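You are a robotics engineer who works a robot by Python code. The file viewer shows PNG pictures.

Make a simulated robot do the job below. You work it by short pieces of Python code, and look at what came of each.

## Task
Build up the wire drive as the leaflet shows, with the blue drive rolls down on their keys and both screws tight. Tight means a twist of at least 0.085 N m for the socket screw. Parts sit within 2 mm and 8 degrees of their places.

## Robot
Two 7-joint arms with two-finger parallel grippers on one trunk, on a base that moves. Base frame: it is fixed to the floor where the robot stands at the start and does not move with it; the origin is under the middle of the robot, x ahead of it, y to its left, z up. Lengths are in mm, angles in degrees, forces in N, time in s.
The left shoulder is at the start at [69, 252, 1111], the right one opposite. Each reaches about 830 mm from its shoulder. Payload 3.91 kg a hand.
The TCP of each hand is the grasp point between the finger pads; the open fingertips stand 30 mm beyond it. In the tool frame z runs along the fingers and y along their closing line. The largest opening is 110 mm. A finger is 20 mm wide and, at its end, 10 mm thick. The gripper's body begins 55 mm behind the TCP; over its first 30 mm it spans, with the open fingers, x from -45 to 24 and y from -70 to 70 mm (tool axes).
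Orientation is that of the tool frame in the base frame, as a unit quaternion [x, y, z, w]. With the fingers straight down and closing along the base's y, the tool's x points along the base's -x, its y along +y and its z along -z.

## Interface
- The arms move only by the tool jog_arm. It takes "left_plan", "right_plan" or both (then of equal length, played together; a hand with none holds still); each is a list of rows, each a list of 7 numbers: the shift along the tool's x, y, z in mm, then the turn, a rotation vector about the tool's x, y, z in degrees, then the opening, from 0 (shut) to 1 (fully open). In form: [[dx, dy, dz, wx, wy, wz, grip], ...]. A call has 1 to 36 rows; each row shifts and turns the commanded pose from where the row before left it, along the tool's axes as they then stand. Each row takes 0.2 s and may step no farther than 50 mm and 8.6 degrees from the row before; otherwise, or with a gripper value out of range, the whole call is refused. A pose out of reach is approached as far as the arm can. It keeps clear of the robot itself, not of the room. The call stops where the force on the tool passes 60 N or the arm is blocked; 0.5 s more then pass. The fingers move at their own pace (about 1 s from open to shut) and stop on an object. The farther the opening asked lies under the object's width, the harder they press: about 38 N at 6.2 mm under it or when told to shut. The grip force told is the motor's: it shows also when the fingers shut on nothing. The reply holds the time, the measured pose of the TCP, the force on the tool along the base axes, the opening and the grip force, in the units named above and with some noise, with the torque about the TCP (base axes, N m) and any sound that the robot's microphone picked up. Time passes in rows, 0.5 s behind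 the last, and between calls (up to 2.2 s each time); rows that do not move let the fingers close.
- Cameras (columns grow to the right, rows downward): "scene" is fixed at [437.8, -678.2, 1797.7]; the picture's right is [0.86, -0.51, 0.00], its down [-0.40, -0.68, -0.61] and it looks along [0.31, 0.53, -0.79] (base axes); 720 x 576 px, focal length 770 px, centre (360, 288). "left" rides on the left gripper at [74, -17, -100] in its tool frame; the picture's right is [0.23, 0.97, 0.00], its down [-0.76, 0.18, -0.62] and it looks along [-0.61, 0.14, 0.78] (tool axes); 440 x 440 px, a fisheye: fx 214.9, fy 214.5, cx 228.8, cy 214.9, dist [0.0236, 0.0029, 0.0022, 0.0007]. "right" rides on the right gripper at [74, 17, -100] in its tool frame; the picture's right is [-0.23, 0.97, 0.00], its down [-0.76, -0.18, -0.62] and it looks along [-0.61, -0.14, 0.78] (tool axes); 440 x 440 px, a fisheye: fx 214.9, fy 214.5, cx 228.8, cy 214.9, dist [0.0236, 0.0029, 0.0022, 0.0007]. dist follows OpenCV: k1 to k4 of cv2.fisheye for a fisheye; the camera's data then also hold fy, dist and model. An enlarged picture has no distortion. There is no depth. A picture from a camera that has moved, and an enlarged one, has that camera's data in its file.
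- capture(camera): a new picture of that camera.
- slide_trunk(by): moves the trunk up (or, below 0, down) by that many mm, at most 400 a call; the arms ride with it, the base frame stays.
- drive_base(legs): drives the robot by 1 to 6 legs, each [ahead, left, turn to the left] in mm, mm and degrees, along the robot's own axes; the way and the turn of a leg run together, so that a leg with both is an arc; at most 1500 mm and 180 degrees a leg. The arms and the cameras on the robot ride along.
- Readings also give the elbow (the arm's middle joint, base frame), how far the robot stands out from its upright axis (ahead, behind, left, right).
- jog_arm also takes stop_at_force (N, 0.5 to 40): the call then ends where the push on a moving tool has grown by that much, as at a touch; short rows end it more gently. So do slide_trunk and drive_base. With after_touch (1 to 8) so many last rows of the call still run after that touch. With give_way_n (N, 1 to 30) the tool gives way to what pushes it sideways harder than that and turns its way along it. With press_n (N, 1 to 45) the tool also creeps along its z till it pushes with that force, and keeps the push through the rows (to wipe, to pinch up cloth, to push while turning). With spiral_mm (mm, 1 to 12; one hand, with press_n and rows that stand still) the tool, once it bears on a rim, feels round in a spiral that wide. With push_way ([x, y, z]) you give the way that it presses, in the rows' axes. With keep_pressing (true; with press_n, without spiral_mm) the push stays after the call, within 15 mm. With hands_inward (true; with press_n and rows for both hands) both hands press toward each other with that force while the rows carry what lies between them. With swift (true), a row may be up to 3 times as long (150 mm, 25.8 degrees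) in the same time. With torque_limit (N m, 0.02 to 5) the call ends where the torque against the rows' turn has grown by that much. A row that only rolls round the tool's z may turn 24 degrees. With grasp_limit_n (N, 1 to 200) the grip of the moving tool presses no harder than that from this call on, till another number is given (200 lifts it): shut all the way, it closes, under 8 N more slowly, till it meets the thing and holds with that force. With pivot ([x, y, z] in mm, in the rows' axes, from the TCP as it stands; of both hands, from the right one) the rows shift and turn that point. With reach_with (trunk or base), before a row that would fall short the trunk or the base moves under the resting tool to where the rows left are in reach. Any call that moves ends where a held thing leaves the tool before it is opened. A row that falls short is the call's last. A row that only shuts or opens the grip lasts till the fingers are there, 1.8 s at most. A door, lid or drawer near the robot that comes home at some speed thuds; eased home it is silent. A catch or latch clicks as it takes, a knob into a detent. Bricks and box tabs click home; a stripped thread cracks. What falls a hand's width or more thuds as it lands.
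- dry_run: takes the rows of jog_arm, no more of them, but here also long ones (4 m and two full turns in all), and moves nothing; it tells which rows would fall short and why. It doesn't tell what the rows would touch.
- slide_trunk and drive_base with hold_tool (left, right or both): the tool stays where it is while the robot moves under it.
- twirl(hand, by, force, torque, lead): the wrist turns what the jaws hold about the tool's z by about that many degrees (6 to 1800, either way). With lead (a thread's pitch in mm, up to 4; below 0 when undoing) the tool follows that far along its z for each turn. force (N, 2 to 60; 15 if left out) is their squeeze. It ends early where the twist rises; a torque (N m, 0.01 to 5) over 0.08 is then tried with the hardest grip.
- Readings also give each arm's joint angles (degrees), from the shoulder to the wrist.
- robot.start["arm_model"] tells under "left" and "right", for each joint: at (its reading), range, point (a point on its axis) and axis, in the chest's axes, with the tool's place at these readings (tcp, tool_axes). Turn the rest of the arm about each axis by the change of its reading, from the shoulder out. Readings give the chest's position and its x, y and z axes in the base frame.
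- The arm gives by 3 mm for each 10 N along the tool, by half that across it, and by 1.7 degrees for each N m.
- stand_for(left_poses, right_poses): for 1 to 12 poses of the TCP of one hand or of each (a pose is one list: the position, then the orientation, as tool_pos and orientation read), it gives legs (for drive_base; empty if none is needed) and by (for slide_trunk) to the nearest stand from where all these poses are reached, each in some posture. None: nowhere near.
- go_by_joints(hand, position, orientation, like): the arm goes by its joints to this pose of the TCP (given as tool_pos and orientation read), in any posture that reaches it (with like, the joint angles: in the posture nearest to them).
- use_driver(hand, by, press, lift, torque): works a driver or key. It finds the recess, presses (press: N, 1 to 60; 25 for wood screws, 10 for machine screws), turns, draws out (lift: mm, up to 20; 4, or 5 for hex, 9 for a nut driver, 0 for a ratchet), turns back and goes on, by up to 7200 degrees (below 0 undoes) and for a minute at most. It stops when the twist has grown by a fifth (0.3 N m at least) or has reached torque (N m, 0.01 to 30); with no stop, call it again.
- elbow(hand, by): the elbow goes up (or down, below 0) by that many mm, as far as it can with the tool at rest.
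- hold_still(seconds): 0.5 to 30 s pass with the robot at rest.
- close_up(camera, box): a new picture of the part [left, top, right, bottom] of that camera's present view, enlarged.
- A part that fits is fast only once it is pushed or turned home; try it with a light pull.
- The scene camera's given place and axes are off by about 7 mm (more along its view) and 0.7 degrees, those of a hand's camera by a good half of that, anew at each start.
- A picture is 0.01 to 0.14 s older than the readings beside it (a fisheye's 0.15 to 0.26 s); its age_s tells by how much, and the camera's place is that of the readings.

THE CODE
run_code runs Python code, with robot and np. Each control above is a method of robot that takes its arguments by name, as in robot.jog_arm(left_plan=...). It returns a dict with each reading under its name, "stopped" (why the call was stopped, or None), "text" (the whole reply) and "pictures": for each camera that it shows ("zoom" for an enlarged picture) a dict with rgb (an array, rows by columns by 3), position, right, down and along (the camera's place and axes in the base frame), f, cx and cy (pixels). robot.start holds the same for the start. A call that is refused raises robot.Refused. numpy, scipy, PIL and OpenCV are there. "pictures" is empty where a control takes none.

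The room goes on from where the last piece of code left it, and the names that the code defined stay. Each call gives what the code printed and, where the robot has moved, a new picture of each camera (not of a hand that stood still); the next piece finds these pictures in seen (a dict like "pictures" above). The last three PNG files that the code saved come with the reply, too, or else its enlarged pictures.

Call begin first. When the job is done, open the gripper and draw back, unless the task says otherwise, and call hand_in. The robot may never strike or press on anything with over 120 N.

Request:
begin()

```text
The code runs in /workdir/runs/start0.
time: 0.0
left_tool_pos: [448.4, 139.6, 1165.1]
left_orientation: [-0.001, 1.0, -0.001, 0.0]
left_force: [0.3, 1.3, -0.8]
left_moment: [0.03, 0.01, 0.01]
left_opening: 110.1
left_grip_force: 0.0
left_joint angles: [139.8, 31.3, -73.9, 98.1, 113.2, -112.8, 74.3]
left_elbow: [347.9, 399.8, 1223.2]
right_tool_pos: [366.3, -232.1, 1228.3]
right_orientation: [0.0, 1.0, 0.0, 0.0]
right_force: [-0.3, 0.0, 1.4]
right_moment: [0.0, -0.02, 0.01]
right_opening: 110.2
right_grip_force: 0.1
right_joint angles: [17.5, 141.7, 46.3, 107.4, -34.4, 93.3, -133.2]
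right_elbow: [143.8, -441.1, 1373.7]
trunk travel left (down, up): [-375.0, 139.0]
robot x, y, heading: [-3.6, -2.7, -0.1]
stands out: [494.0, 300.0, 472.0, 521.0]
chest position: [51.4, 0.8, 1119.9]
chest axes: [[0.8749, 0.0, -0.4843], [0.0, 1.0, 0.0], [0.4843, 0.0, 0.8749]]
at 0 s; pictures: scene, right, left
```

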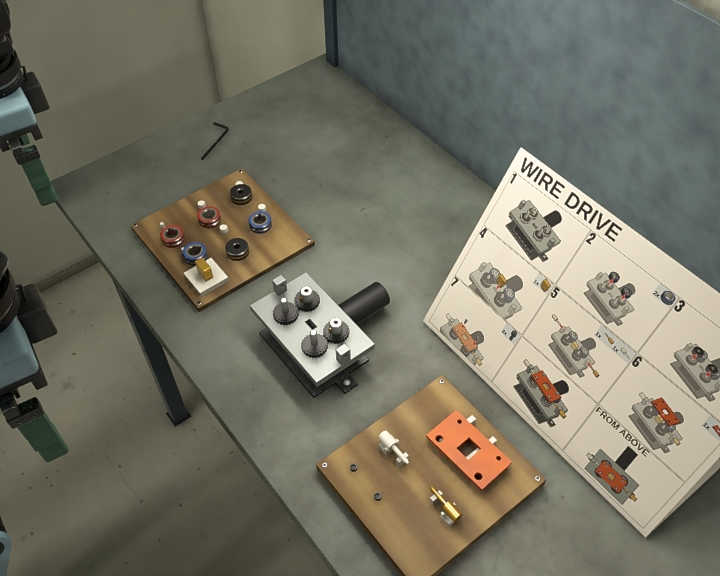

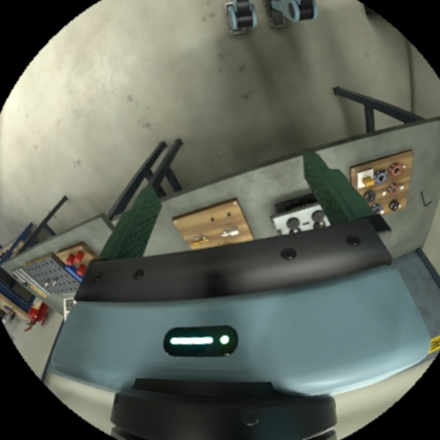

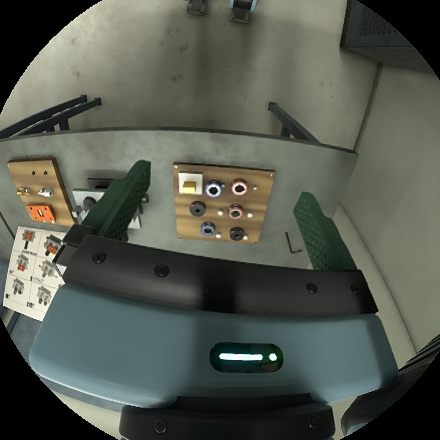

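```python
from PIL import Image
import cv2
def save(p,name,scale=1):
    im=Image.fromarray(np.asarray(p['rgb']).astype(np.uint8))
    if scale!=1: im=im.resize((int(im.width*scale),int(im.height*scale)),Image.LANCZOS)
    im.save(name)
r=robot.close_up(camera='scene',box=[420,140,720,540])
print(r['text']); print(r['pictures']['zoom'].keys(), r['pictures']['zoom']['rgb'].shape)
r=robot.close_up(camera='scene',box=[480,165,600,285])
r=robot.close_up(camera='scene',box=[565,230,685,350])
print(robot.start.keys())
print(robot.start['arm_model'])
```

```text
1.44 times; it has an f, cx and cy of its own
dict_keys(['position', 'right', 'down', 'along', 'f', 'cx', 'cy', 'age_s', 'rgb']) (576, 720, 3)
dict_keys(['stopped', 'text', 'time', 'left_tool_pos', 'left_orientation', 'left_force', 'left_moment', 'left_opening', 'left_grip_force', 'left_joint angles', 'left_elbow', 'right_tool_pos', 'right_orientation', 'right_force', 'right_moment', 'right_opening', 'right_grip_force', 'right_joint angles', 'right_elbow', 'trunk travel left (down, up)', 'robot x, y, heading', 'stands out', 'chest position', 'chest axes', 'pictures', 'arm_model'])
{'left': {'at': [139.82, 31.28, -73.93, 98.13, 113.23, -112.8, 74.32], 'range': [[-66.0, 170.0], [-23.0, 147.0], [-147.0, 147.0], [2.0, 144.0], [-164.0, 164.0], [-115.0, 115.0], [-172.0, 172.0]], 'point': [[20.0, 182.0, 0.0], [20.0, 252.0, 0.0], [75.1, 303.8, 65.2], [206.8, 400.1, 234.1], [226.8, 324.9, 301.3], [233.3, 139.8, 397.7], [259.9, 139.7, 349.6]], 'axis': [[0.0, -1.0, 0.0], [-0.764, 0.0, 0.6452], [-0.5514, -0.5192, -0.653], [0.8269, -0.2365, -0.5102], [-0.0314, 0.8865, -0.4617], [-0.8421, -0.2723, -0.4655], [-0.4841, 0.0014, 0.875]], 'slides': [False, False, False, False, False, False, False], 'tcp': [325.3, 139.5, 231.5], 'tool_axes':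 [[-0.875, -0.0021, -0.4841], [-0.0011, 1.0, -0.0022], [0.4841, -0.0014, -0.875]]}, 'right': {'at': [17.48, 141.67, 46.34, 107.44, -34.38, 93.31, -133.24], 'range': [[-66.0, 170.0], [-23.0, 147.0], [-147.0, 147.0], [2.0, 144.0], [-164.0, 164.0], [-115.0, 115.0], [-172.0, 172.0]], 'point': [[20.0, -182.0, 0.0], [20.0, -252.0, 0.0], [-3.5, -313.9, 74.7], [-42.7, -441.4, 268.1], [11.3, -382.5, 332.7], [130.5, -230.6, 412.5], [157.1, -230.6, 364.4]], 'axis': [[0.0, -1.0, 0.0], [-0.9538, 0.0, -0.3003], [-0.2356, -0.6202, 0.7482], [-0.8186, 0.5416, 0.1912], [0.5703, 0.7273, 0.3819], [-0.6373, 0.6851, -0.3529], [0.4844, 0.0, -0.8748]], 'slides': [False, False, False, False, False, False, False], 'tcp': [222.5, -230.6, 246.3], 'tool_axes': [[-0.8748, 0.0, -0.4844], [0.0, 1.0, 0.0], [0.4844, 0.0, -0.8748]]}}
at 0 s; pictures: 002_zoom.png, 003_zoom.png, 004_zoom.png
```

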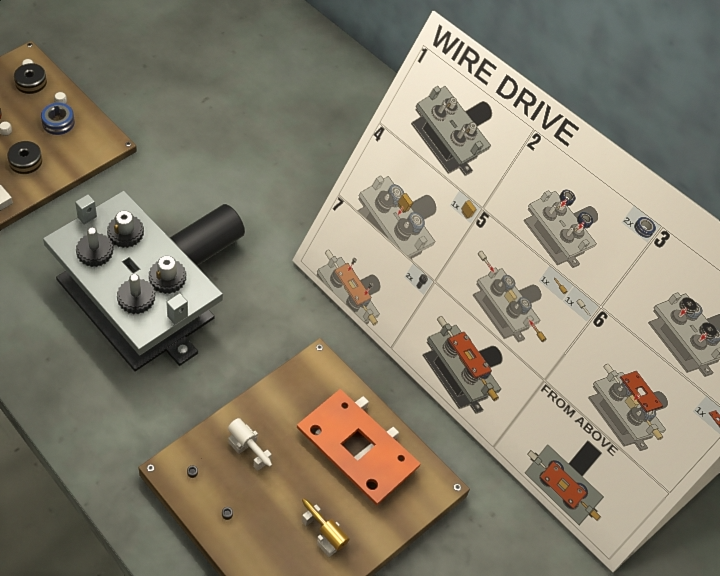

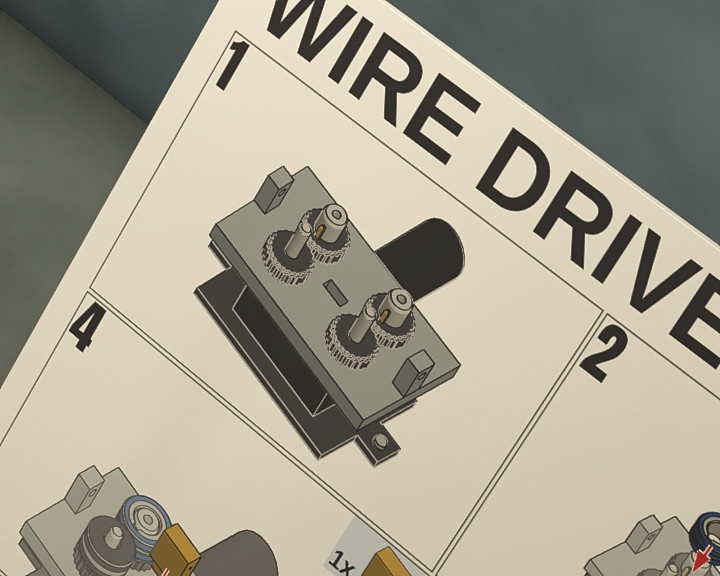

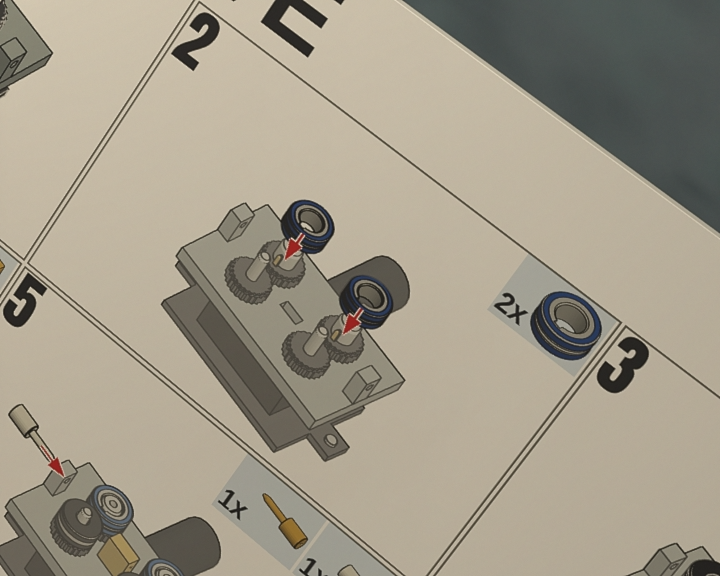

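```python
r=robot.close_up(camera='scene',box=[620,300,720,420])
r=robot.close_up(camera='scene',box=[450,230,570,330])
r=robot.close_up(camera='scene',box=[530,295,650,395])
```

```text
at 0 s; pictures: 005_zoom.png, 006_zoom.png, 007_zoom.png
```

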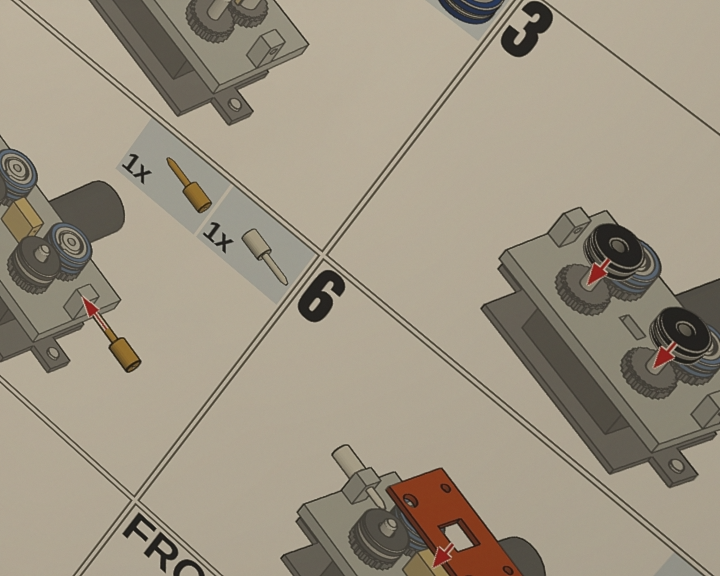

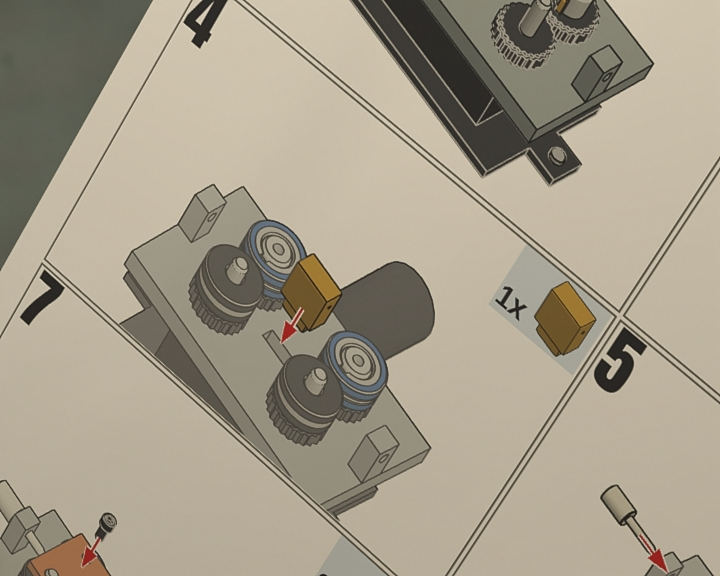

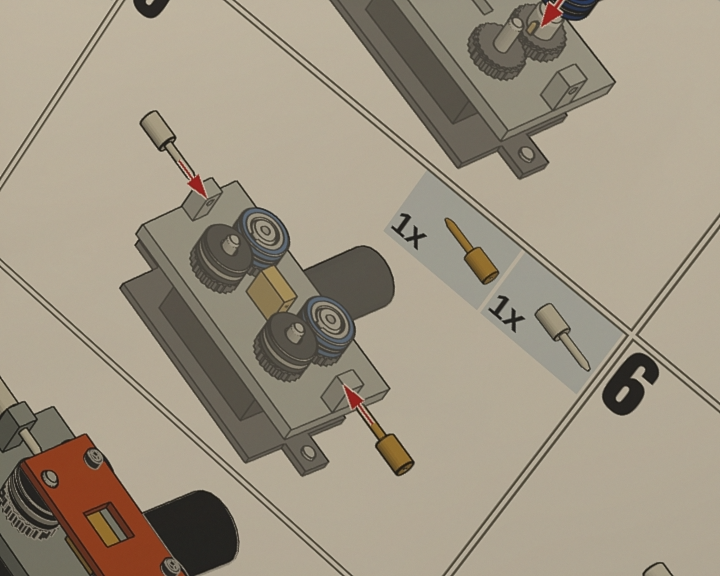

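```python
r=robot.close_up(camera='scene',box=[610,360,720,460])
r=robot.close_up(camera='scene',box=[420,275,530,375])
r=robot.close_up(camera='scene',box=[490,345,600,440])
```

```text
at 0 s; pictures: 008_zoom.png, 009_zoom.png, 010_zoom.png
```

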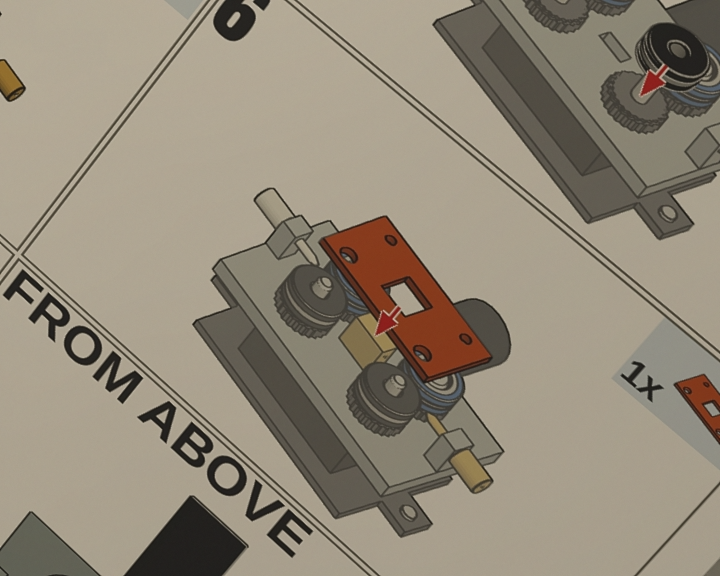

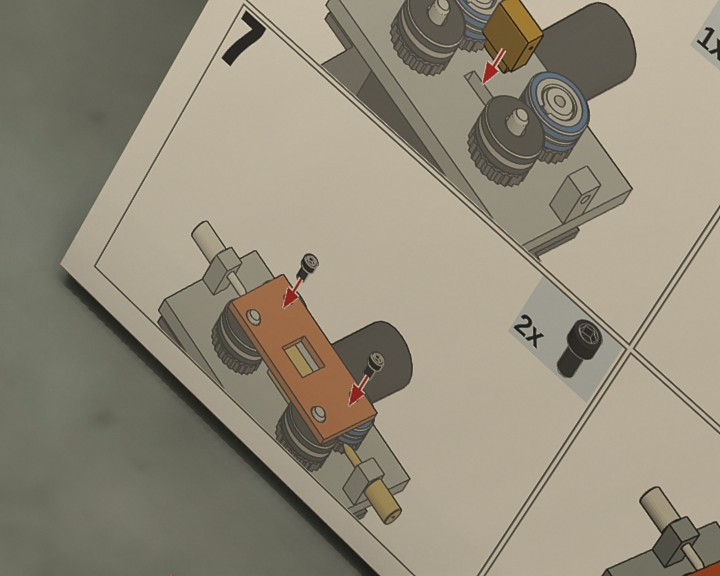

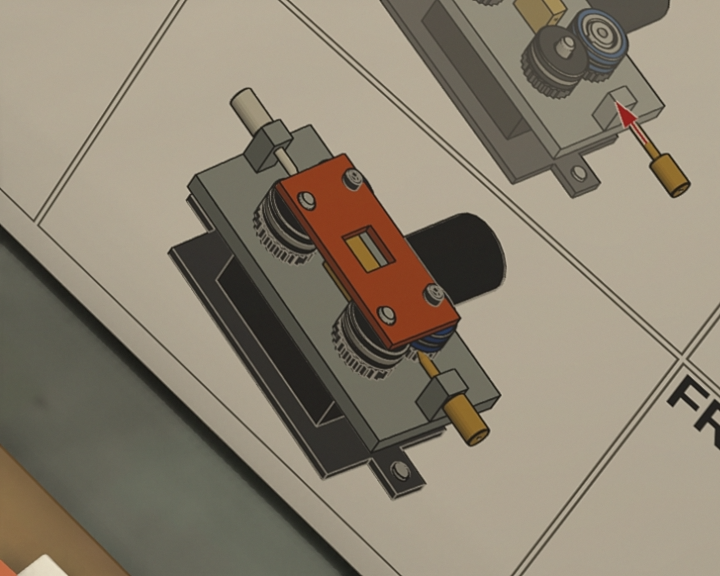

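```python
r=robot.close_up(camera='scene',box=[560,420,670,520])
r=robot.close_up(camera='scene',box=[245,265,395,400])
r=robot.close_up(camera='scene',box=[140,170,290,300])
```

```text
at 0 s; pictures: 011_zoom.png, 012_zoom.png, 013_zoom.png
```

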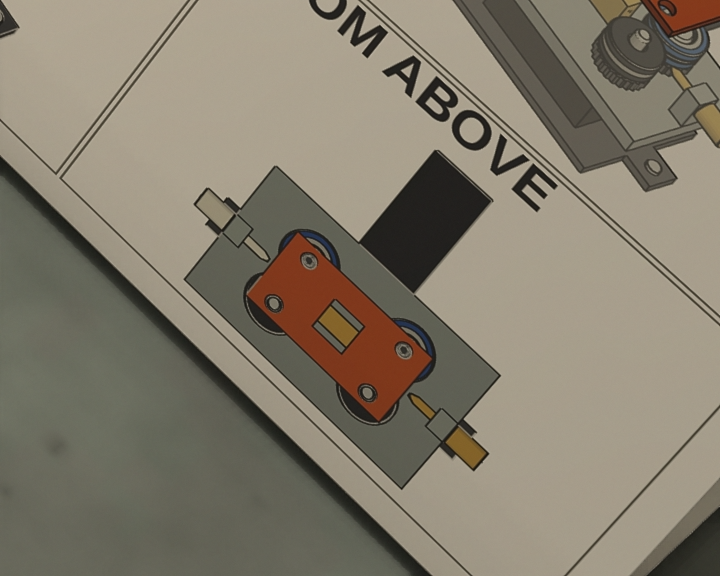

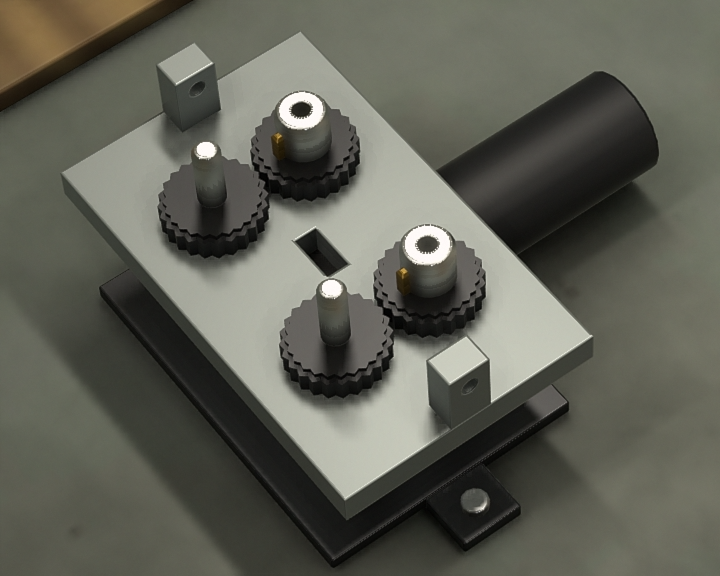

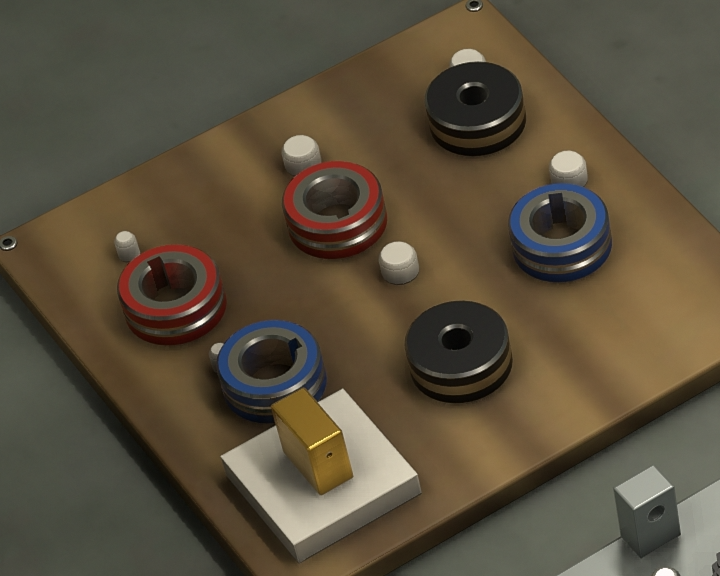

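```python
r=robot.close_up(camera='scene',box=[335,400,525,550])
r=robot.close_up(camera='scene',box=[160,95,280,191])
r=robot.close_up(camera='scene',box=[335,420,455,520])
```

```text
at 0 s; pictures: 014_zoom.png, 015_zoom.png, 016_zoom.png
```

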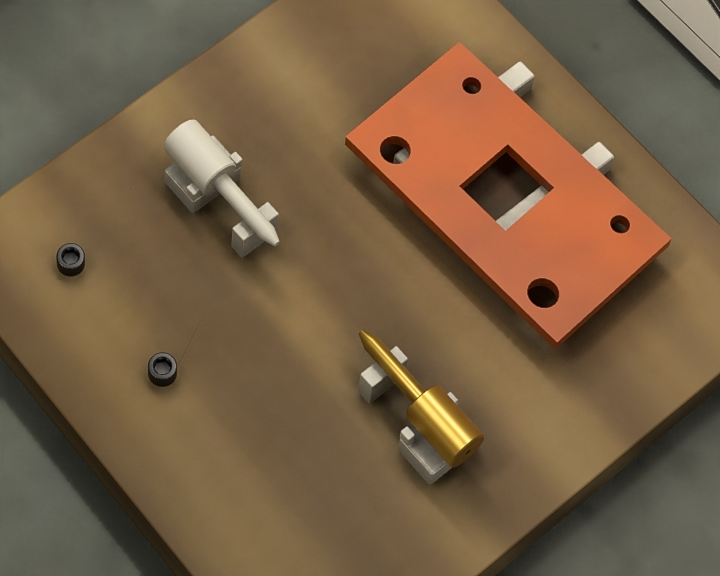

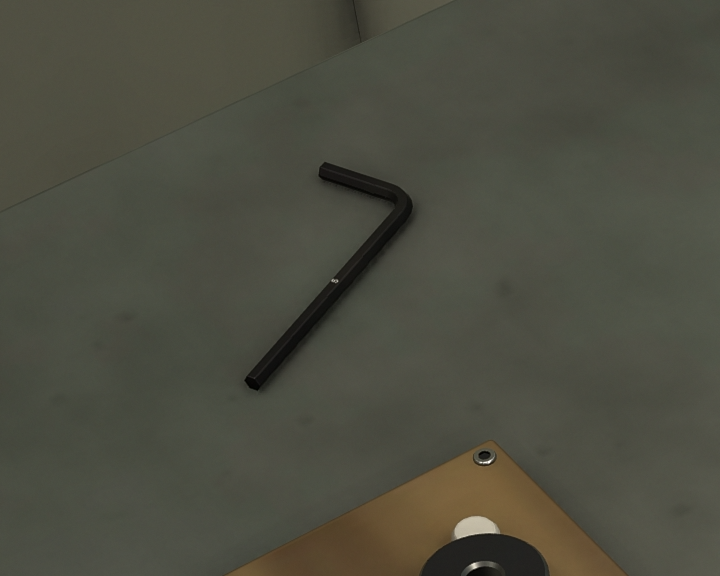

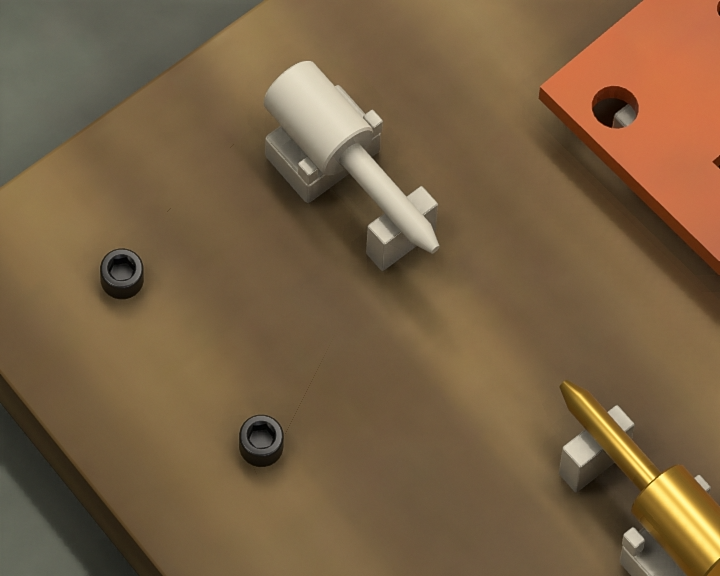

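```python
import time, json, pickle
from scipy.spatial.transform import Rotation as Rot
np.set_printoptions(precision=2,suppress=True,linewidth=160)
for k,p in robot.start['pictures'].items():
    print(k,{a:b for a,b in p.items() if a!='rgb'})
def camR(p): return np.array([p['right'],p['down'],p['along']],float).T
def ray(p,uv):
    u,v=uv
    if p.get('model')=='fisheye' or 'dist' in p and p['dist'] is not None and np.any(p['dist']):
        K=np.array([[p['f'],0,p['cx']],[0,p.get('fy',p['f']),p['cy']],[0,0,1]],float)
        x=(u-p['cx'])/p['f'];y=(v-p['cy'])/p.get('fy',p['f'])
        td=np.hypot(x,y); t=td; k=p['dist']
        for _ in range(20):
            t=td/(1+k[0]*t**2+k[1]*t**4+k[2]*t**6+k[3]*t**8)
        d=np.array([np.sin(t)*x/max(td,1e-9),np.sin(t)*y/max(td,1e-9),np.cos(t)])
    else:
        d=np.array([(u-p['cx'])/p['f'],(v-p['cy'])/p['f'],1.]);d/=np.linalg.norm(d)
    d=camR(p)@d
    return np.array(p['position'],float),d/np.linalg.norm(d)
def proj(p,X):
    X=np.asarray(X,float)
    c=(X-np.array(p['position']))@camR(p)
    if 'dist' in p and p['dist'] is not None and np.any(p['dist']):
        rr=np.hypot(c[...,0],c[...,1]);t=np.arctan2(rr,c[...,2]);k=p['dist']
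        td=t*(1+k[0]*t**2+k[1]*t**4+k[2]*t**6+k[3]*t**8)
        s=td/np.maximum(rr,1e-9)
        return np.stack([p['cx']+p['f']*c[...,0]*s,p['cy']+p.get('fy',p['f'])*c[...,1]*s],-1)
    return np.stack([p['cx']+p['f']*c[...,0]/c[...,2],p['cy']+p['f']*c[...,1]/c[...,2]],-1)
def onz(p,uv,z):
    o,d=ray(p,uv);return o+d*(z-o[2])/d[2]
def tri(obs):
    A=np.zeros((3,3));b=np.zeros(3);L=[]
    for p,uv in obs:
        o,d=ray(p,uv);M=np.eye(3)-np.outer(d,d);A+=M;b+=M@o;L.append((o,M))
    X=np.linalg.solve(A,b)
    return X,[round(float(np.linalg.norm(M@(X-o))),2) for o,M in L]
P0=robot.start['pictures']
for n,a,b in [('red',(172,234),(239,187)),('blue',(194,250),(214,189)),('black',(237,246),(198,208)),('blue2',(260,218),(208,229)),('black2',(241,191),(237,233)),('keytip',(202,158),(286,233)),('corner',(133,225),(273,169))]:
    print(n,tri([(P0['scene'],a),(P0['left'],b)]))
save(P0['left'],'l.png',2)
```

```text
scene {'position': array([ 437.8, -678.2, 1797.7]), 'right': array([ 0.86, -0.51,  0.  ]), 'down': array([-0.4 , -0.68, -0.61]), 'along': array([ 0.31,  0.53, -0.79]), 'f': 769.6, 'cx': 360.0, 'cy': 288.0, 'age_s': 0.075}
right {'position': array([ 292.3, -212.8, 1328.3]), 'right': array([0.23, 0.97, 0.  ]), 'down': array([ 0.76, -0.18,  0.62]), 'along': array([ 0.61, -0.14, -0.78]), 'f': 214.9, 'cx': 228.8, 'cy': 214.9, 'fy': 214.5, 'dist': array([0.02, 0.  , 0.  , 0.  ]), 'model': 'fisheye', 'age_s': 0.195}
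left {'position': array([ 374.3,  121.5, 1264.4]), 'right': array([-0.23,  0.97, -0.  ]), 'down': array([0.76, 0.18, 0.62]), 'along': array([ 0.61,  0.14, -0.78]), 'f': 214.9, 'cx': 228.8, 'cy': 214.9, 'fy': 214.5, 'dist': array([0.02, 0.  , 0.  , 0.  ]), 'model': 'fisheye', 'age_s': 0.204}
red (array([602.23, 196.84, 865.98]), [0.56, 0.56])
blue (array([618.87, 145.3 , 867.51]), [0.3, 0.3])
black (array([681.04, 119.21, 865.  ]), [0.83, 0.83])
blue2 (array([738.92, 153.17, 867.38]), [0.97, 0.97])
black2 (array([739.49, 228.71, 863.71]), [1.59, 1.59])
keytip (array([723.25, 362.75, 845.02]), [1.65, 1.65])
corner (array([553.81, 262.03, 848.69]), [3.1, 3.1])
at 0 s; pictures: l.png
```

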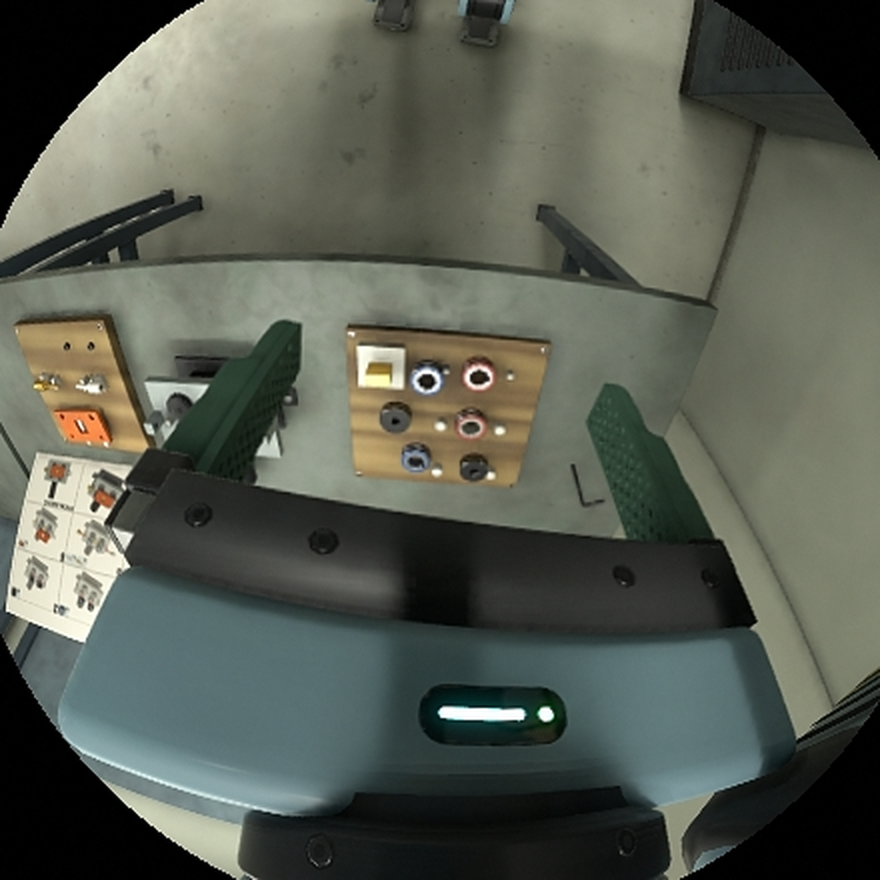

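```python
for k in ['right','left','scene']:
    print(k,[repr(x) for x in P0[k]['position']],[repr(x) for x in P0[k]['right']], P0[k].get('dist'))
def ortho(p,z,x0,x1,y0,y1,s=2,grid=None):
    # image: up=+x, right=-y
    H=int((x1-x0)*s);W=int((y1-y0)*s)
    yy,xx=np.meshgrid(y1-(np.arange(W))/s,x1-(np.arange(H))/s)
    uv=proj(p,np.stack([xx,yy,np.full_like(xx,z)],-1)).astype(np.float32)
    im=cv2.remap(np.ascontiguousarray(p['rgb']).astype(np.uint8),uv[...,0],uv[...,1],cv2.INTER_CUBIC)
    if grid:
        ov=im.copy()
        for x in np.arange(np.ceil(x0/grid)*grid,x1,grid):
            r_=int(round((x1-x)*s));cv2.line(ov,(0,r_),(W,r_),(0,255,255),1);cv2.putText(im,str(int(x)),(2,r_-2),0,0.4,(255,255,0),1);cv2.putText(ov,str(int(x)),(2,r_-2),0,0.4,(255,255,0),1)
        for y in np.arange(np.ceil(y0/grid)*grid,y1,grid):
            c=int(round((y1-y)*s));cv2.line(ov,(c,0),(c,H),(0,255,255),1);cv2.putText(im,str(int(y)),(c+2,12),0,0.4,(255,255,0),1);cv2.putText(ov,str(int(y)),(c+2,12),0,0.4,(255,255,0),1)
        im=cv2.addWeighted(im,0.7,ov,0.3,0)
    return im
Image.fromarray(ortho(P0['scene'],850,430,1000,-480,480,1.4,50)).save('o.png')
```

```text
right ['np.float64(292.3)', 'np.float64(-212.8)', 'np.float64(1328.3)'] ['np.float64(0.2277)', 'np.float64(0.9737)', 'np.float64(0.0004)'] [0.02 0.   0.   0.  ]
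left ['np.float64(374.3)', 'np.float64(121.5)', 'np.float64(1264.4)'] ['np.float64(-0.2283)', 'np.float64(0.9736)', 'np.float64(-0.0014)'] [0.02 0.   0.   0.  ]
scene ['np.float64(437.8)', 'np.float64(-678.2)', 'np.float64(1797.7)'] ['np.float64(0.8602)', 'np.float64(-0.51)', 'np.float64(0.0)'] None
at 0 s; pictures: o.png
```

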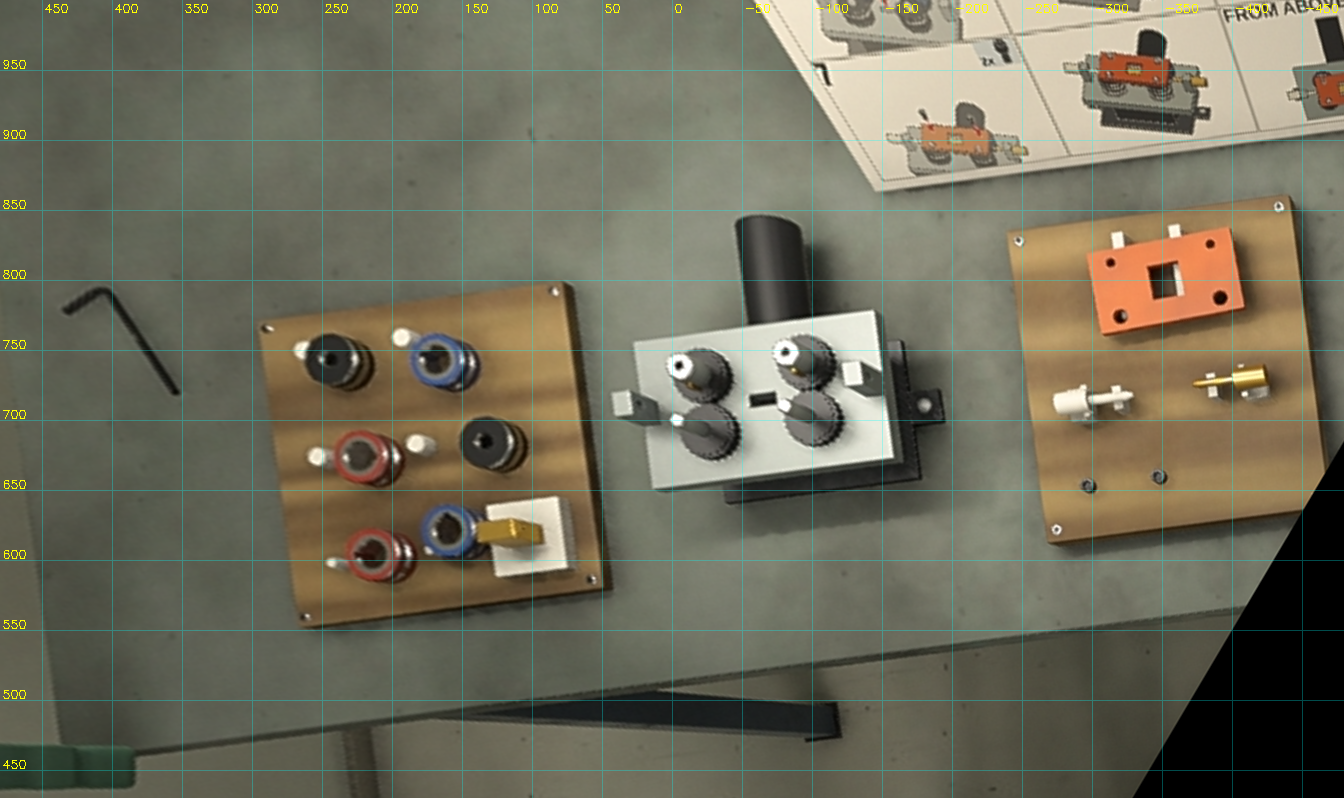

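```python
def Rdown(yaw,tilt=0):
    # tool down, yaw about base z (0: tool y = base y); tilt about tool y
    return Rot.from_euler('z',yaw,degrees=True)*Rot.from_quat([0,1,0,0])*Rot.from_euler('y',tilt,degrees=True)
def pose(p,R): return [float(x) for x in p]+[float(x) for x in R.as_quat()]
L=[pose([690,-110,z],Rdown(y)) for z in (930,1020) for y in (-82,7,97)]+[pose([740,230,880],Rdown(y)) for y in (-82,7,97)]
Rr=[pose([690,-110,z],Rdown(y)) for z in (930,1020) for y in (-82,7,97)]+[pose([790,-360,880],Rdown(y)) for y in (-82,7,97)]
print(robot.stand_for(left_poses=L,right_poses=Rr))
print(robot.stand_for(left_poses=L))
print(robot.stand_for(right_poses=Rr))
r=robot.hold_still(seconds=0.5);print(r['text'])
```

```text
{'stopped': None, 'text': 'legs: [[225.0, -75.0, 0.0]]\nby: 0.0', 'legs': [[225.0, -75.0, 0.0]], 'by': 0.0, 'pictures': {}}
{'stopped': None, 'text': 'legs: [[225.0, -75.0, 0.0]]\nby: 0.0', 'legs': [[225.0, -75.0, 0.0]], 'by': 0.0, 'pictures': {}}
{'stopped': None, 'text': 'legs: [[225.0, 0.0, 0.0]]\nby: 0.0', 'legs': [[225.0, 0.0, 0.0]], 'by': 0.0, 'pictures': {}}
time: 0.5
left_tool_pos: [448.4, 139.6, 1165.1]
left_orientation: [-0.001, 1.0, -0.001, 0.0]
left_force: [-0.1, -0.1, -0.8]
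left_mean force: [0.19, 0.02, 0.18]
left_moment: [-0.01, -0.01, -0.03]
left_opening: 110.1
left_grip_force: 0.1
left_joint angles: [139.8, 31.3, -73.9, 98.1, 113.2, -112.8, 74.3]
left_elbow: [347.9, 399.8, 1223.2]
right_tool_pos: [366.4, -232.1, 1228.2]
right_orientation: [0.0, 1.0, 0.0, 0.0]
right_force: [-0.4, 1.2, 0.4]
right_mean force: [0.02, 0.35, 0.12]
right_moment: [0.0, 0.04, 0.03]
right_opening: 110.2
right_grip_force: 0.0
right_joint angles: [17.5, 141.7, 46.3, 107.4, -34.4, 93.3, -133.2]
right_elbow: [143.8, -441.1, 1373.7]
trunk travel left (down, up): [-375.0, 139.0]
robot x, y, heading: [-3.6, -2.7, -0.1]
stands out: [494.0, 300.0, 472.0, 521.0]
chest position: [51.4, 0.8, 1119.9]
chest axes: [[0.8749, 0.0, -0.4843], [0.0, 1.0, 0.0], [0.4843, 0.0, 0.8749]]
at 1 s; pictures: scene
```

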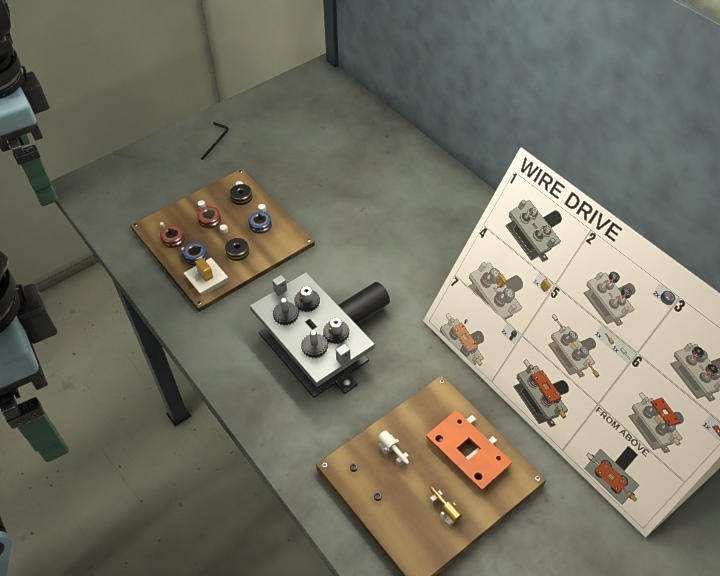

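```python
print(tri([(P0['left'],(196,8)),(P0['right'],(242,18))]))
print(tri([(P0['left'],(240,14)),(P0['right'],(300,8))]))
print(onz(P0['left'],(196,14),0),onz(P0['left'],(240,22),0),onz(P0['right'],(240,32),0))
print('legs',onz(P0['left'],(272,105),0),onz(P0['right'],(337,91),0),onz(P0['right'],(162,144),0),onz(P0['right'],(178,142),0))
r=robot.close_up(camera='right',box=[180,0,360,120])
r=robot.close_up(camera='scene',box=[0,200,300,576])
```

```text
(array([ 74.54, -93.6 , 154.35]), [29.12, 29.12])
(array([119.55, 111.88, 400.41]), [35.7, 35.7])
[ 101.01 -118.17    0.  ] [100.06 114.74   0.  ] [  92.41 -102.91    0.  ]
legs [512.68 406.2    0.  ] [518.44 423.85   0.  ] [ 640.81 -746.09    0.  ] [ 658.53 -636.78    0.  ]
at 1 s; pictures: 022_zoom.png, 023_zoom.png
```

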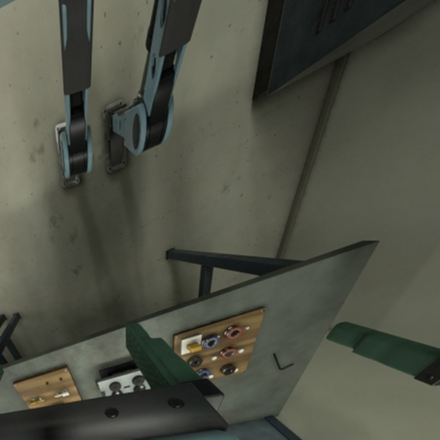

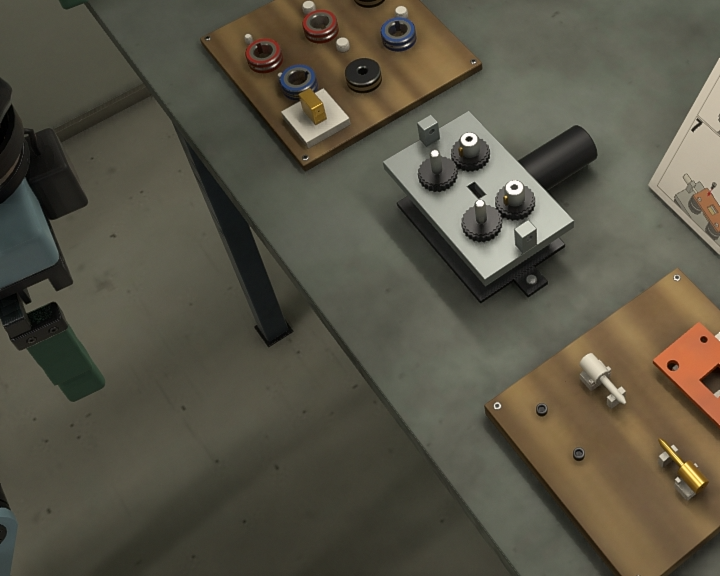

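```python
r=robot.drive_base(legs=[[205,-130,0],[0,0,7]]);print(r['text'])
```

```text
time: 3.4
left_tool_pos: [631.6, 61.4, 1166.5]
left_orientation: [-0.065, 0.998, 0.0, 0.0]
left_force: [0.2, 1.3, 0.2]
left_moment: [0.05, -0.01, 0.01]
left_opening: 110.1
left_grip_force: 0.1
left_joint angles: [139.8, 31.3, -73.9, 98.1, 113.2, -112.8, 74.3]
left_elbow: [499.1, 310.1, 1223.8]
right_tool_pos: [596.8, -315.1, 1227.4]
right_orientation: [-0.064, 0.998, 0.0, 0.0]
right_force: [0.6, 0.0, 0.0]
right_moment: [0.0, -0.03, 0.02]
right_opening: 110.2
right_grip_force: 0.1
right_joint angles: [17.5, 141.7, 46.3, 107.4, -34.4, 93.3, -133.2]
right_elbow: [405.2, -552.6, 1375.7]
trunk travel left (down, up): [-375.0, 139.0]
robot x, y, heading: [203.7, -130.8, 7.7]
stands out: [494.0, 300.0, 472.0, 521.0]
chest position: [256.4, -126.3, 1119.8]
chest axes: [[0.8678, 0.112, -0.4842], [-0.128, 0.9918, 0.0001], [0.4802, 0.0619, 0.875]]
at 3 s; pictures: scene, right, left
```

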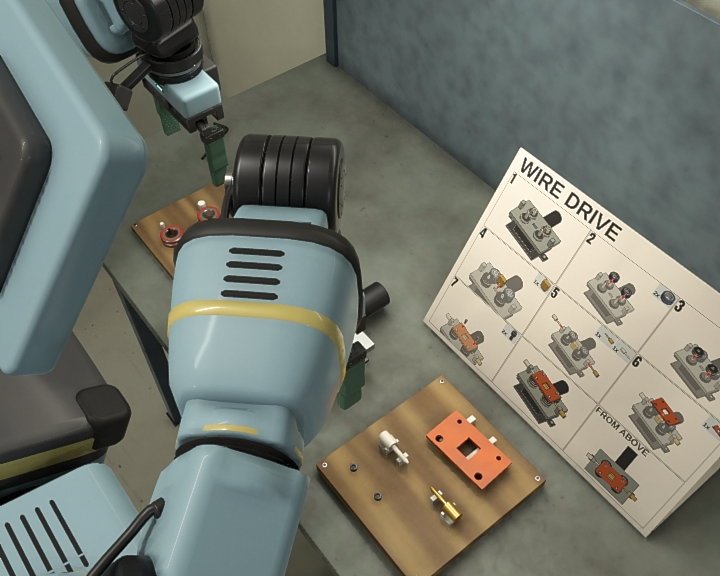

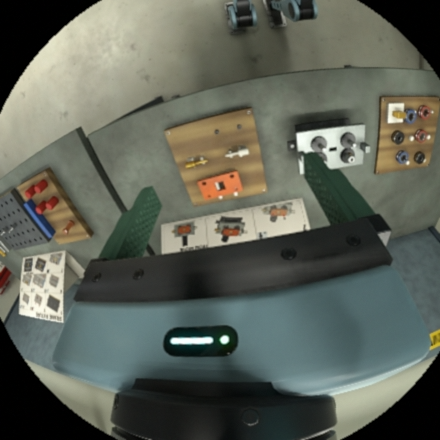

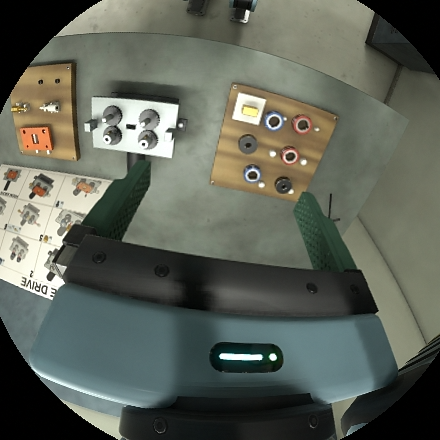

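```python
S={'r':r}
GR={'left':1.0,'right':1.0}
def upd(r):
    if 'left_tool_pos' in r: S['r']=r
    return r
def cur(h):
    r=S['r'];return np.array(r[h+'_tool_pos'],float),Rot.from_quat(r[h+'_orientation'])
def rows_between(p0,R0,p1,R1,g,step=30,astep=7,nmin=1):
    dr=(R0.inv()*R1).as_rotvec(); dp=np.array(p1,float)-p0
    n=int(max(nmin,np.ceil(np.linalg.norm(dp)/step),np.ceil(np.degrees(np.linalg.norm(dr))/astep)))
    rows=[];R=R0
    for i in range(n):
        rows.append([*map(float,R.inv().apply(dp/n)),*map(float,np.degrees(dr/n)),float(g)])
        R=R*Rot.from_rotvec(dr/n)
    return rows
def brief(r,h):
    p=np.array(r[h+'_tool_pos']);R=Rot.from_quat(r[h+'_orientation'])
    e=(R*Rot.from_quat([0,1,0,0]).inv()).as_euler('xyz',degrees=True)
    print(h,'t',r['time'],'p',p,'rpy',e,'F',np.array(r.get(h+'_mean force',r[h+'_force'])),'M',np.array(r[h+'_moment']),'open',r[h+'_opening'],r[h+'_grip_force'],'stop:',r['stopped'])
    extra=[l for l in r['text'].split('\n') if not l.startswith(('left_','right_','time','trunk travel','robot x','stands out','chest'))]
    if extra: print('   ',' | '.join(extra))
def dry(h,p1,R1):
    p0,R0=cur(h)
    return robot.dry_run(**{h+'_plan':rows_between(p0,R0,p1,R1,GR[h],40,8)})['text']
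print(repr(r['left_tool_pos']),repr(r['left_orientation']))
YAW=7.5
print(dry('right',[620,-450,1000],Rdown(YAW)))
print(dry('left',[680,-100,1020],Rdown(YAW)))
print(dry('left',[680,150,900],Rdown(YAW)))
```

```text
[631.6, 61.4, 1166.5] [-0.065, 0.998, 0.0, 0.0]
every row is in reach
every row is in reach
every row is in reach
at 3 s; pictures: scene
```

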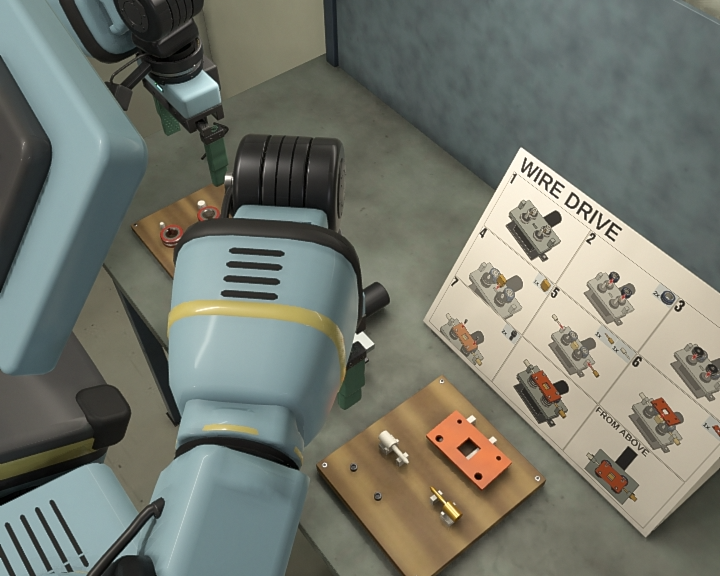

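```python
def jog(h,rows,**kw):
    r=upd(robot.jog_arm(**{h+'_plan':rows},**kw)); GR[h]=rows[-1][6]; return r
def move(h,p1,R1=None,g=None,step=30,astep=7,hold=0,q=False,**kw):
    p0,R0=cur(h)
    if R1 is None:R1=R0
    if g is None:g=GR[h]
    rows=rows_between(p0,R0,p1,R1,g,step,astep)+[[0,0,0,0,0,0,float(g)]]*hold
    while rows:
        r=jog(h,rows[:36],**kw);rows=rows[36:]
        if r['stopped']:break
    if not q: brief(r,h)
    return r
r=move('right',[620,-520,1000],Rdown(YAW));print(r['right_joint angles'],r['right_elbow'])
r=move('left',[700,-100,1030],Rdown(YAW));print(r['text'])
for i in range(3):
    r=upd(robot.hold_still(seconds=0.5));brief(r,'left')
```

```text
right t 6.1 p [ 620.4 -518.1  999.1] rpy [0.   0.   7.34] F [-0.5 -0.5  0.6] M [ 0.02 -0.02  0.02] open 110.2 0.0 stop: None
    right joints allow a turn about the tool's z of: [320.0, -20.0]
[21.3, 91.6, 21.9, 123.8, -80.6, 100.8, -144.9] [374.9, -697.6, 1125.9]
left t 8.2 p [ 699.8 -100.3 1026.8] rpy [0.   0.   7.45] F [0.  0.1 0.5] M [ 0.01 -0.01  0.01] open 110.1 0.0 stop: None
    left joints allow a turn about the tool's z of: [250.0, -100.0]
time: 8.2
left_tool_pos: [699.8, -100.3, 1026.8]
left_orientation: [-0.065, 0.998, 0.0, 0.0]
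left_force: [0.0, 0.1, 0.5]
left_moment: [0.01, -0.01, 0.01]
left_opening: 110.1
left_grip_force: 0.0
left_joint angles: [133.1, 6.5, -90.4, 82.4, 103.9, -93.0, 76.3]
left_elbow: [560.0, 174.8, 1193.2]
right_tool_pos: [620.6, -518.4, 999.3]
right_orientation: [-0.064, 0.998, 0.0, 0.0]
right_force: [0.2, -0.8, 0.0]
right_moment: [0.02, 0.01, 0.03]
right_opening: 110.2
right_grip_force: 0.2
right_joint angles: [21.1, 91.7, 21.8, 123.9, -80.8, 100.6, -144.9]
right_elbow: [377.4, -699.1, 1127.5]
left joints allow a turn about the tool's z of: [250.0, -100.0]
trunk travel left (down, up): [-375.0, 139.0]
robot x, y, heading: [203.7, -130.8, 7.7]
stands out: [539.0, 299.0, 322.0, 652.0]
chest position: [256.4, -127.0, 1122.1]
chest axes: [[0.8685, 0.1123, -0.4828], [-0.1282, 0.9917, 0.0001], [0.4788, 0.0618, 0.8758]]
left t 8.7 p [ 700.2 -100.1 1026.2] rpy [0.   0.   7.45] F [-0.13  0.19 -0.06] M [-0.01 -0.01  0.01] open 110.1 0.0 stop: None
left t 9.2 p [ 700.2 -100.  1026.4] rpy [0.   0.   7.45] F [-0.12  0.27  0.12] M [-0.02  0.01  0.01] open 110.1 0.1 stop: None
left t 9.7 p [ 700.2 -100.  1026.4] rpy [0.   0.   7.45] F [ 0.11 -0.43  0.39] M [-0.01 -0.01 -0.02] open 110.1 0.0 stop: None
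at 10 s; pictures: scene, right, left
```

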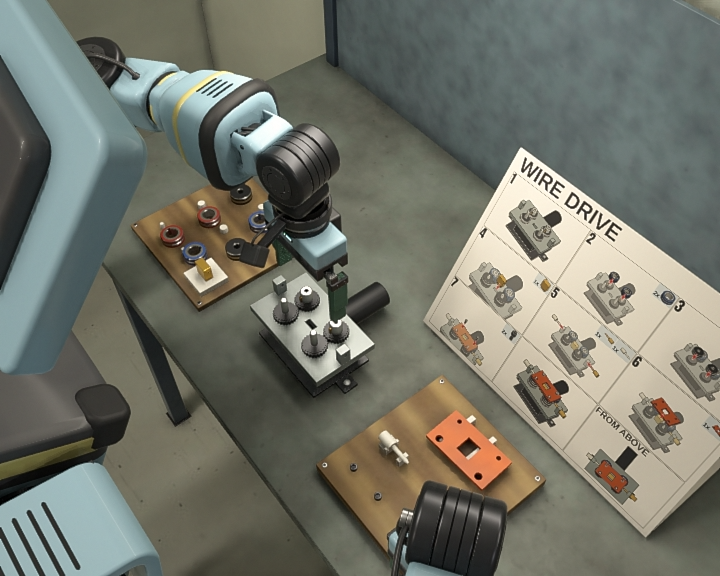

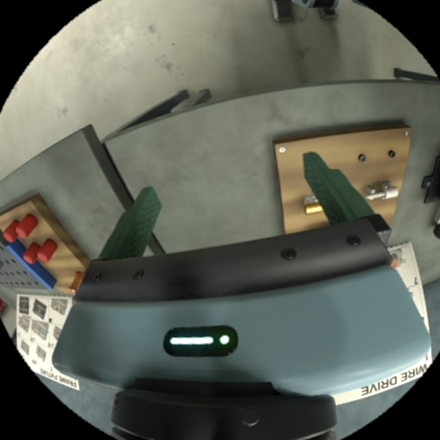

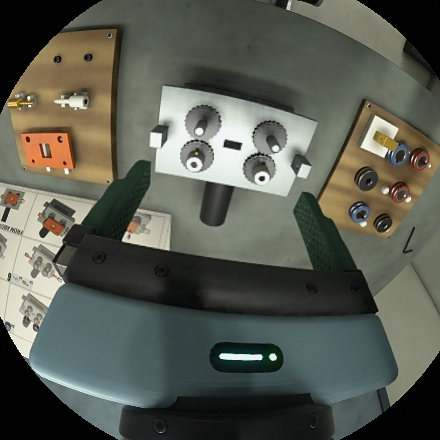

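```python
r=robot.close_up(camera='left',box=[140,55,325,240]);z1=r['pictures']['zoom'];print(r['text']);print({a:b for a,b in z1.items() if a!='rgb'},z1['rgb'].shape)
r=robot.close_up(camera='left',box=[160,100,234,174]);z2=r['pictures']['zoom'];print(r['text'])
r=robot.close_up(camera='left',box=[228,115,302,189]);z3=r['pictures']['zoom'];print(r['text'])
print(r.keys())
```

```text
1.82 times; it has an f, cx and cy of its own
{'position': array([ 628.6, -127.4, 1127.1]), 'right': array([-0.35,  0.94, -0.  ]), 'down': array([0.73, 0.28, 0.62]), 'along': array([ 0.58,  0.22, -0.78]), 'f': 390.6, 'cx': 209.6, 'cy': 386.9, 'age_s': 0.202} (440, 440, 3)
4.90 times; it has an f, cx and cy of its own
5.13 times; it has an f, cx and cy of its own
dict_keys(['stopped', 'text', '5.13 times; it has an f, cx and cy of its own', 'pictures'])
at 10 s; pictures: 036_zoom.png, 037_zoom.png, 038_zoom.png
```

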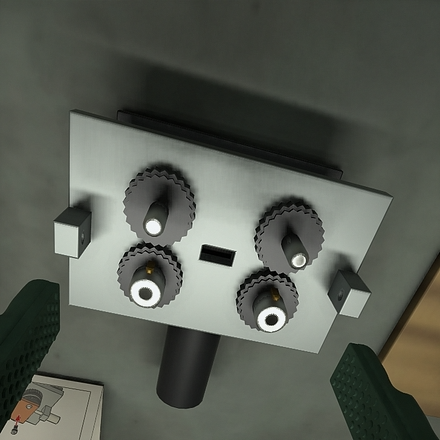

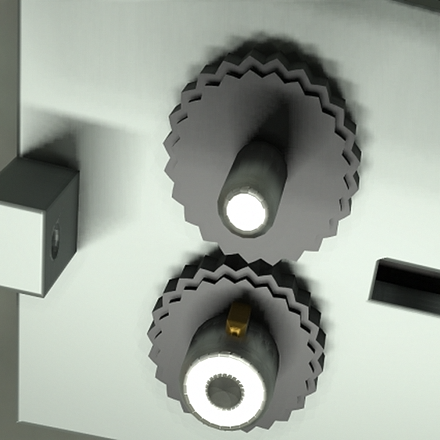

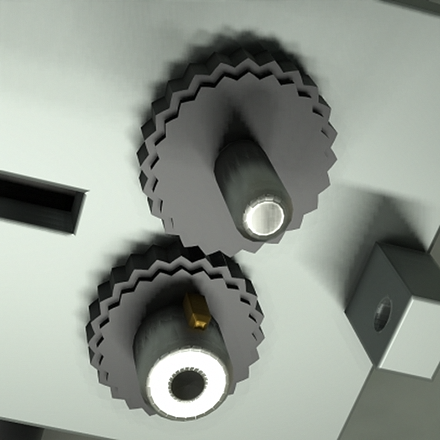

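```python
sc=robot.close_up(camera='scene',box=[245,265,395,400])['pictures']['zoom']
F0={}
for n,a,b in [('shL',(301,109),(271,319)),('pinL',(206,150),(298,260)),('pinR',(331,289),(154,227)),('c_nl',(61,174),(393,197)),('c_nr',(346,501),(70,110)),('c_fl',(300,31),(317,353)),('c_fr',(594,336),(69,304)),('postL',(186,62),(356,302)),('postR',(458,360),(66,240))]:
    X,e=tri([(sc,a),(z1,b)]);F0[n]=X;print(n,X,e)
```

```text
shL [718.16 -55.68 922.36] [2.0, 2.0]
pinL [681.3  -57.97 925.36] [1.31, 1.31]
pinR [ 688.7  -132.88  932.81] [1.86, 1.86]
c_nl [643.14  -9.98 881.71] [1.11, 1.11]
c_nr [ 662.71 -185.7   898.5 ] [0.85, 0.85]
c_fl [742.79  -4.97 895.86] [2.38, 2.38]
c_fr [ 763.46 -172.02  900.02] [1.97, 1.97]
postL [699.29  -2.53 900.77] [0.91, 0.91]
postR [ 712.27 -173.03  926.38] [2.01, 2.01]
at 10 s; pictures: 039_zoom.png
```

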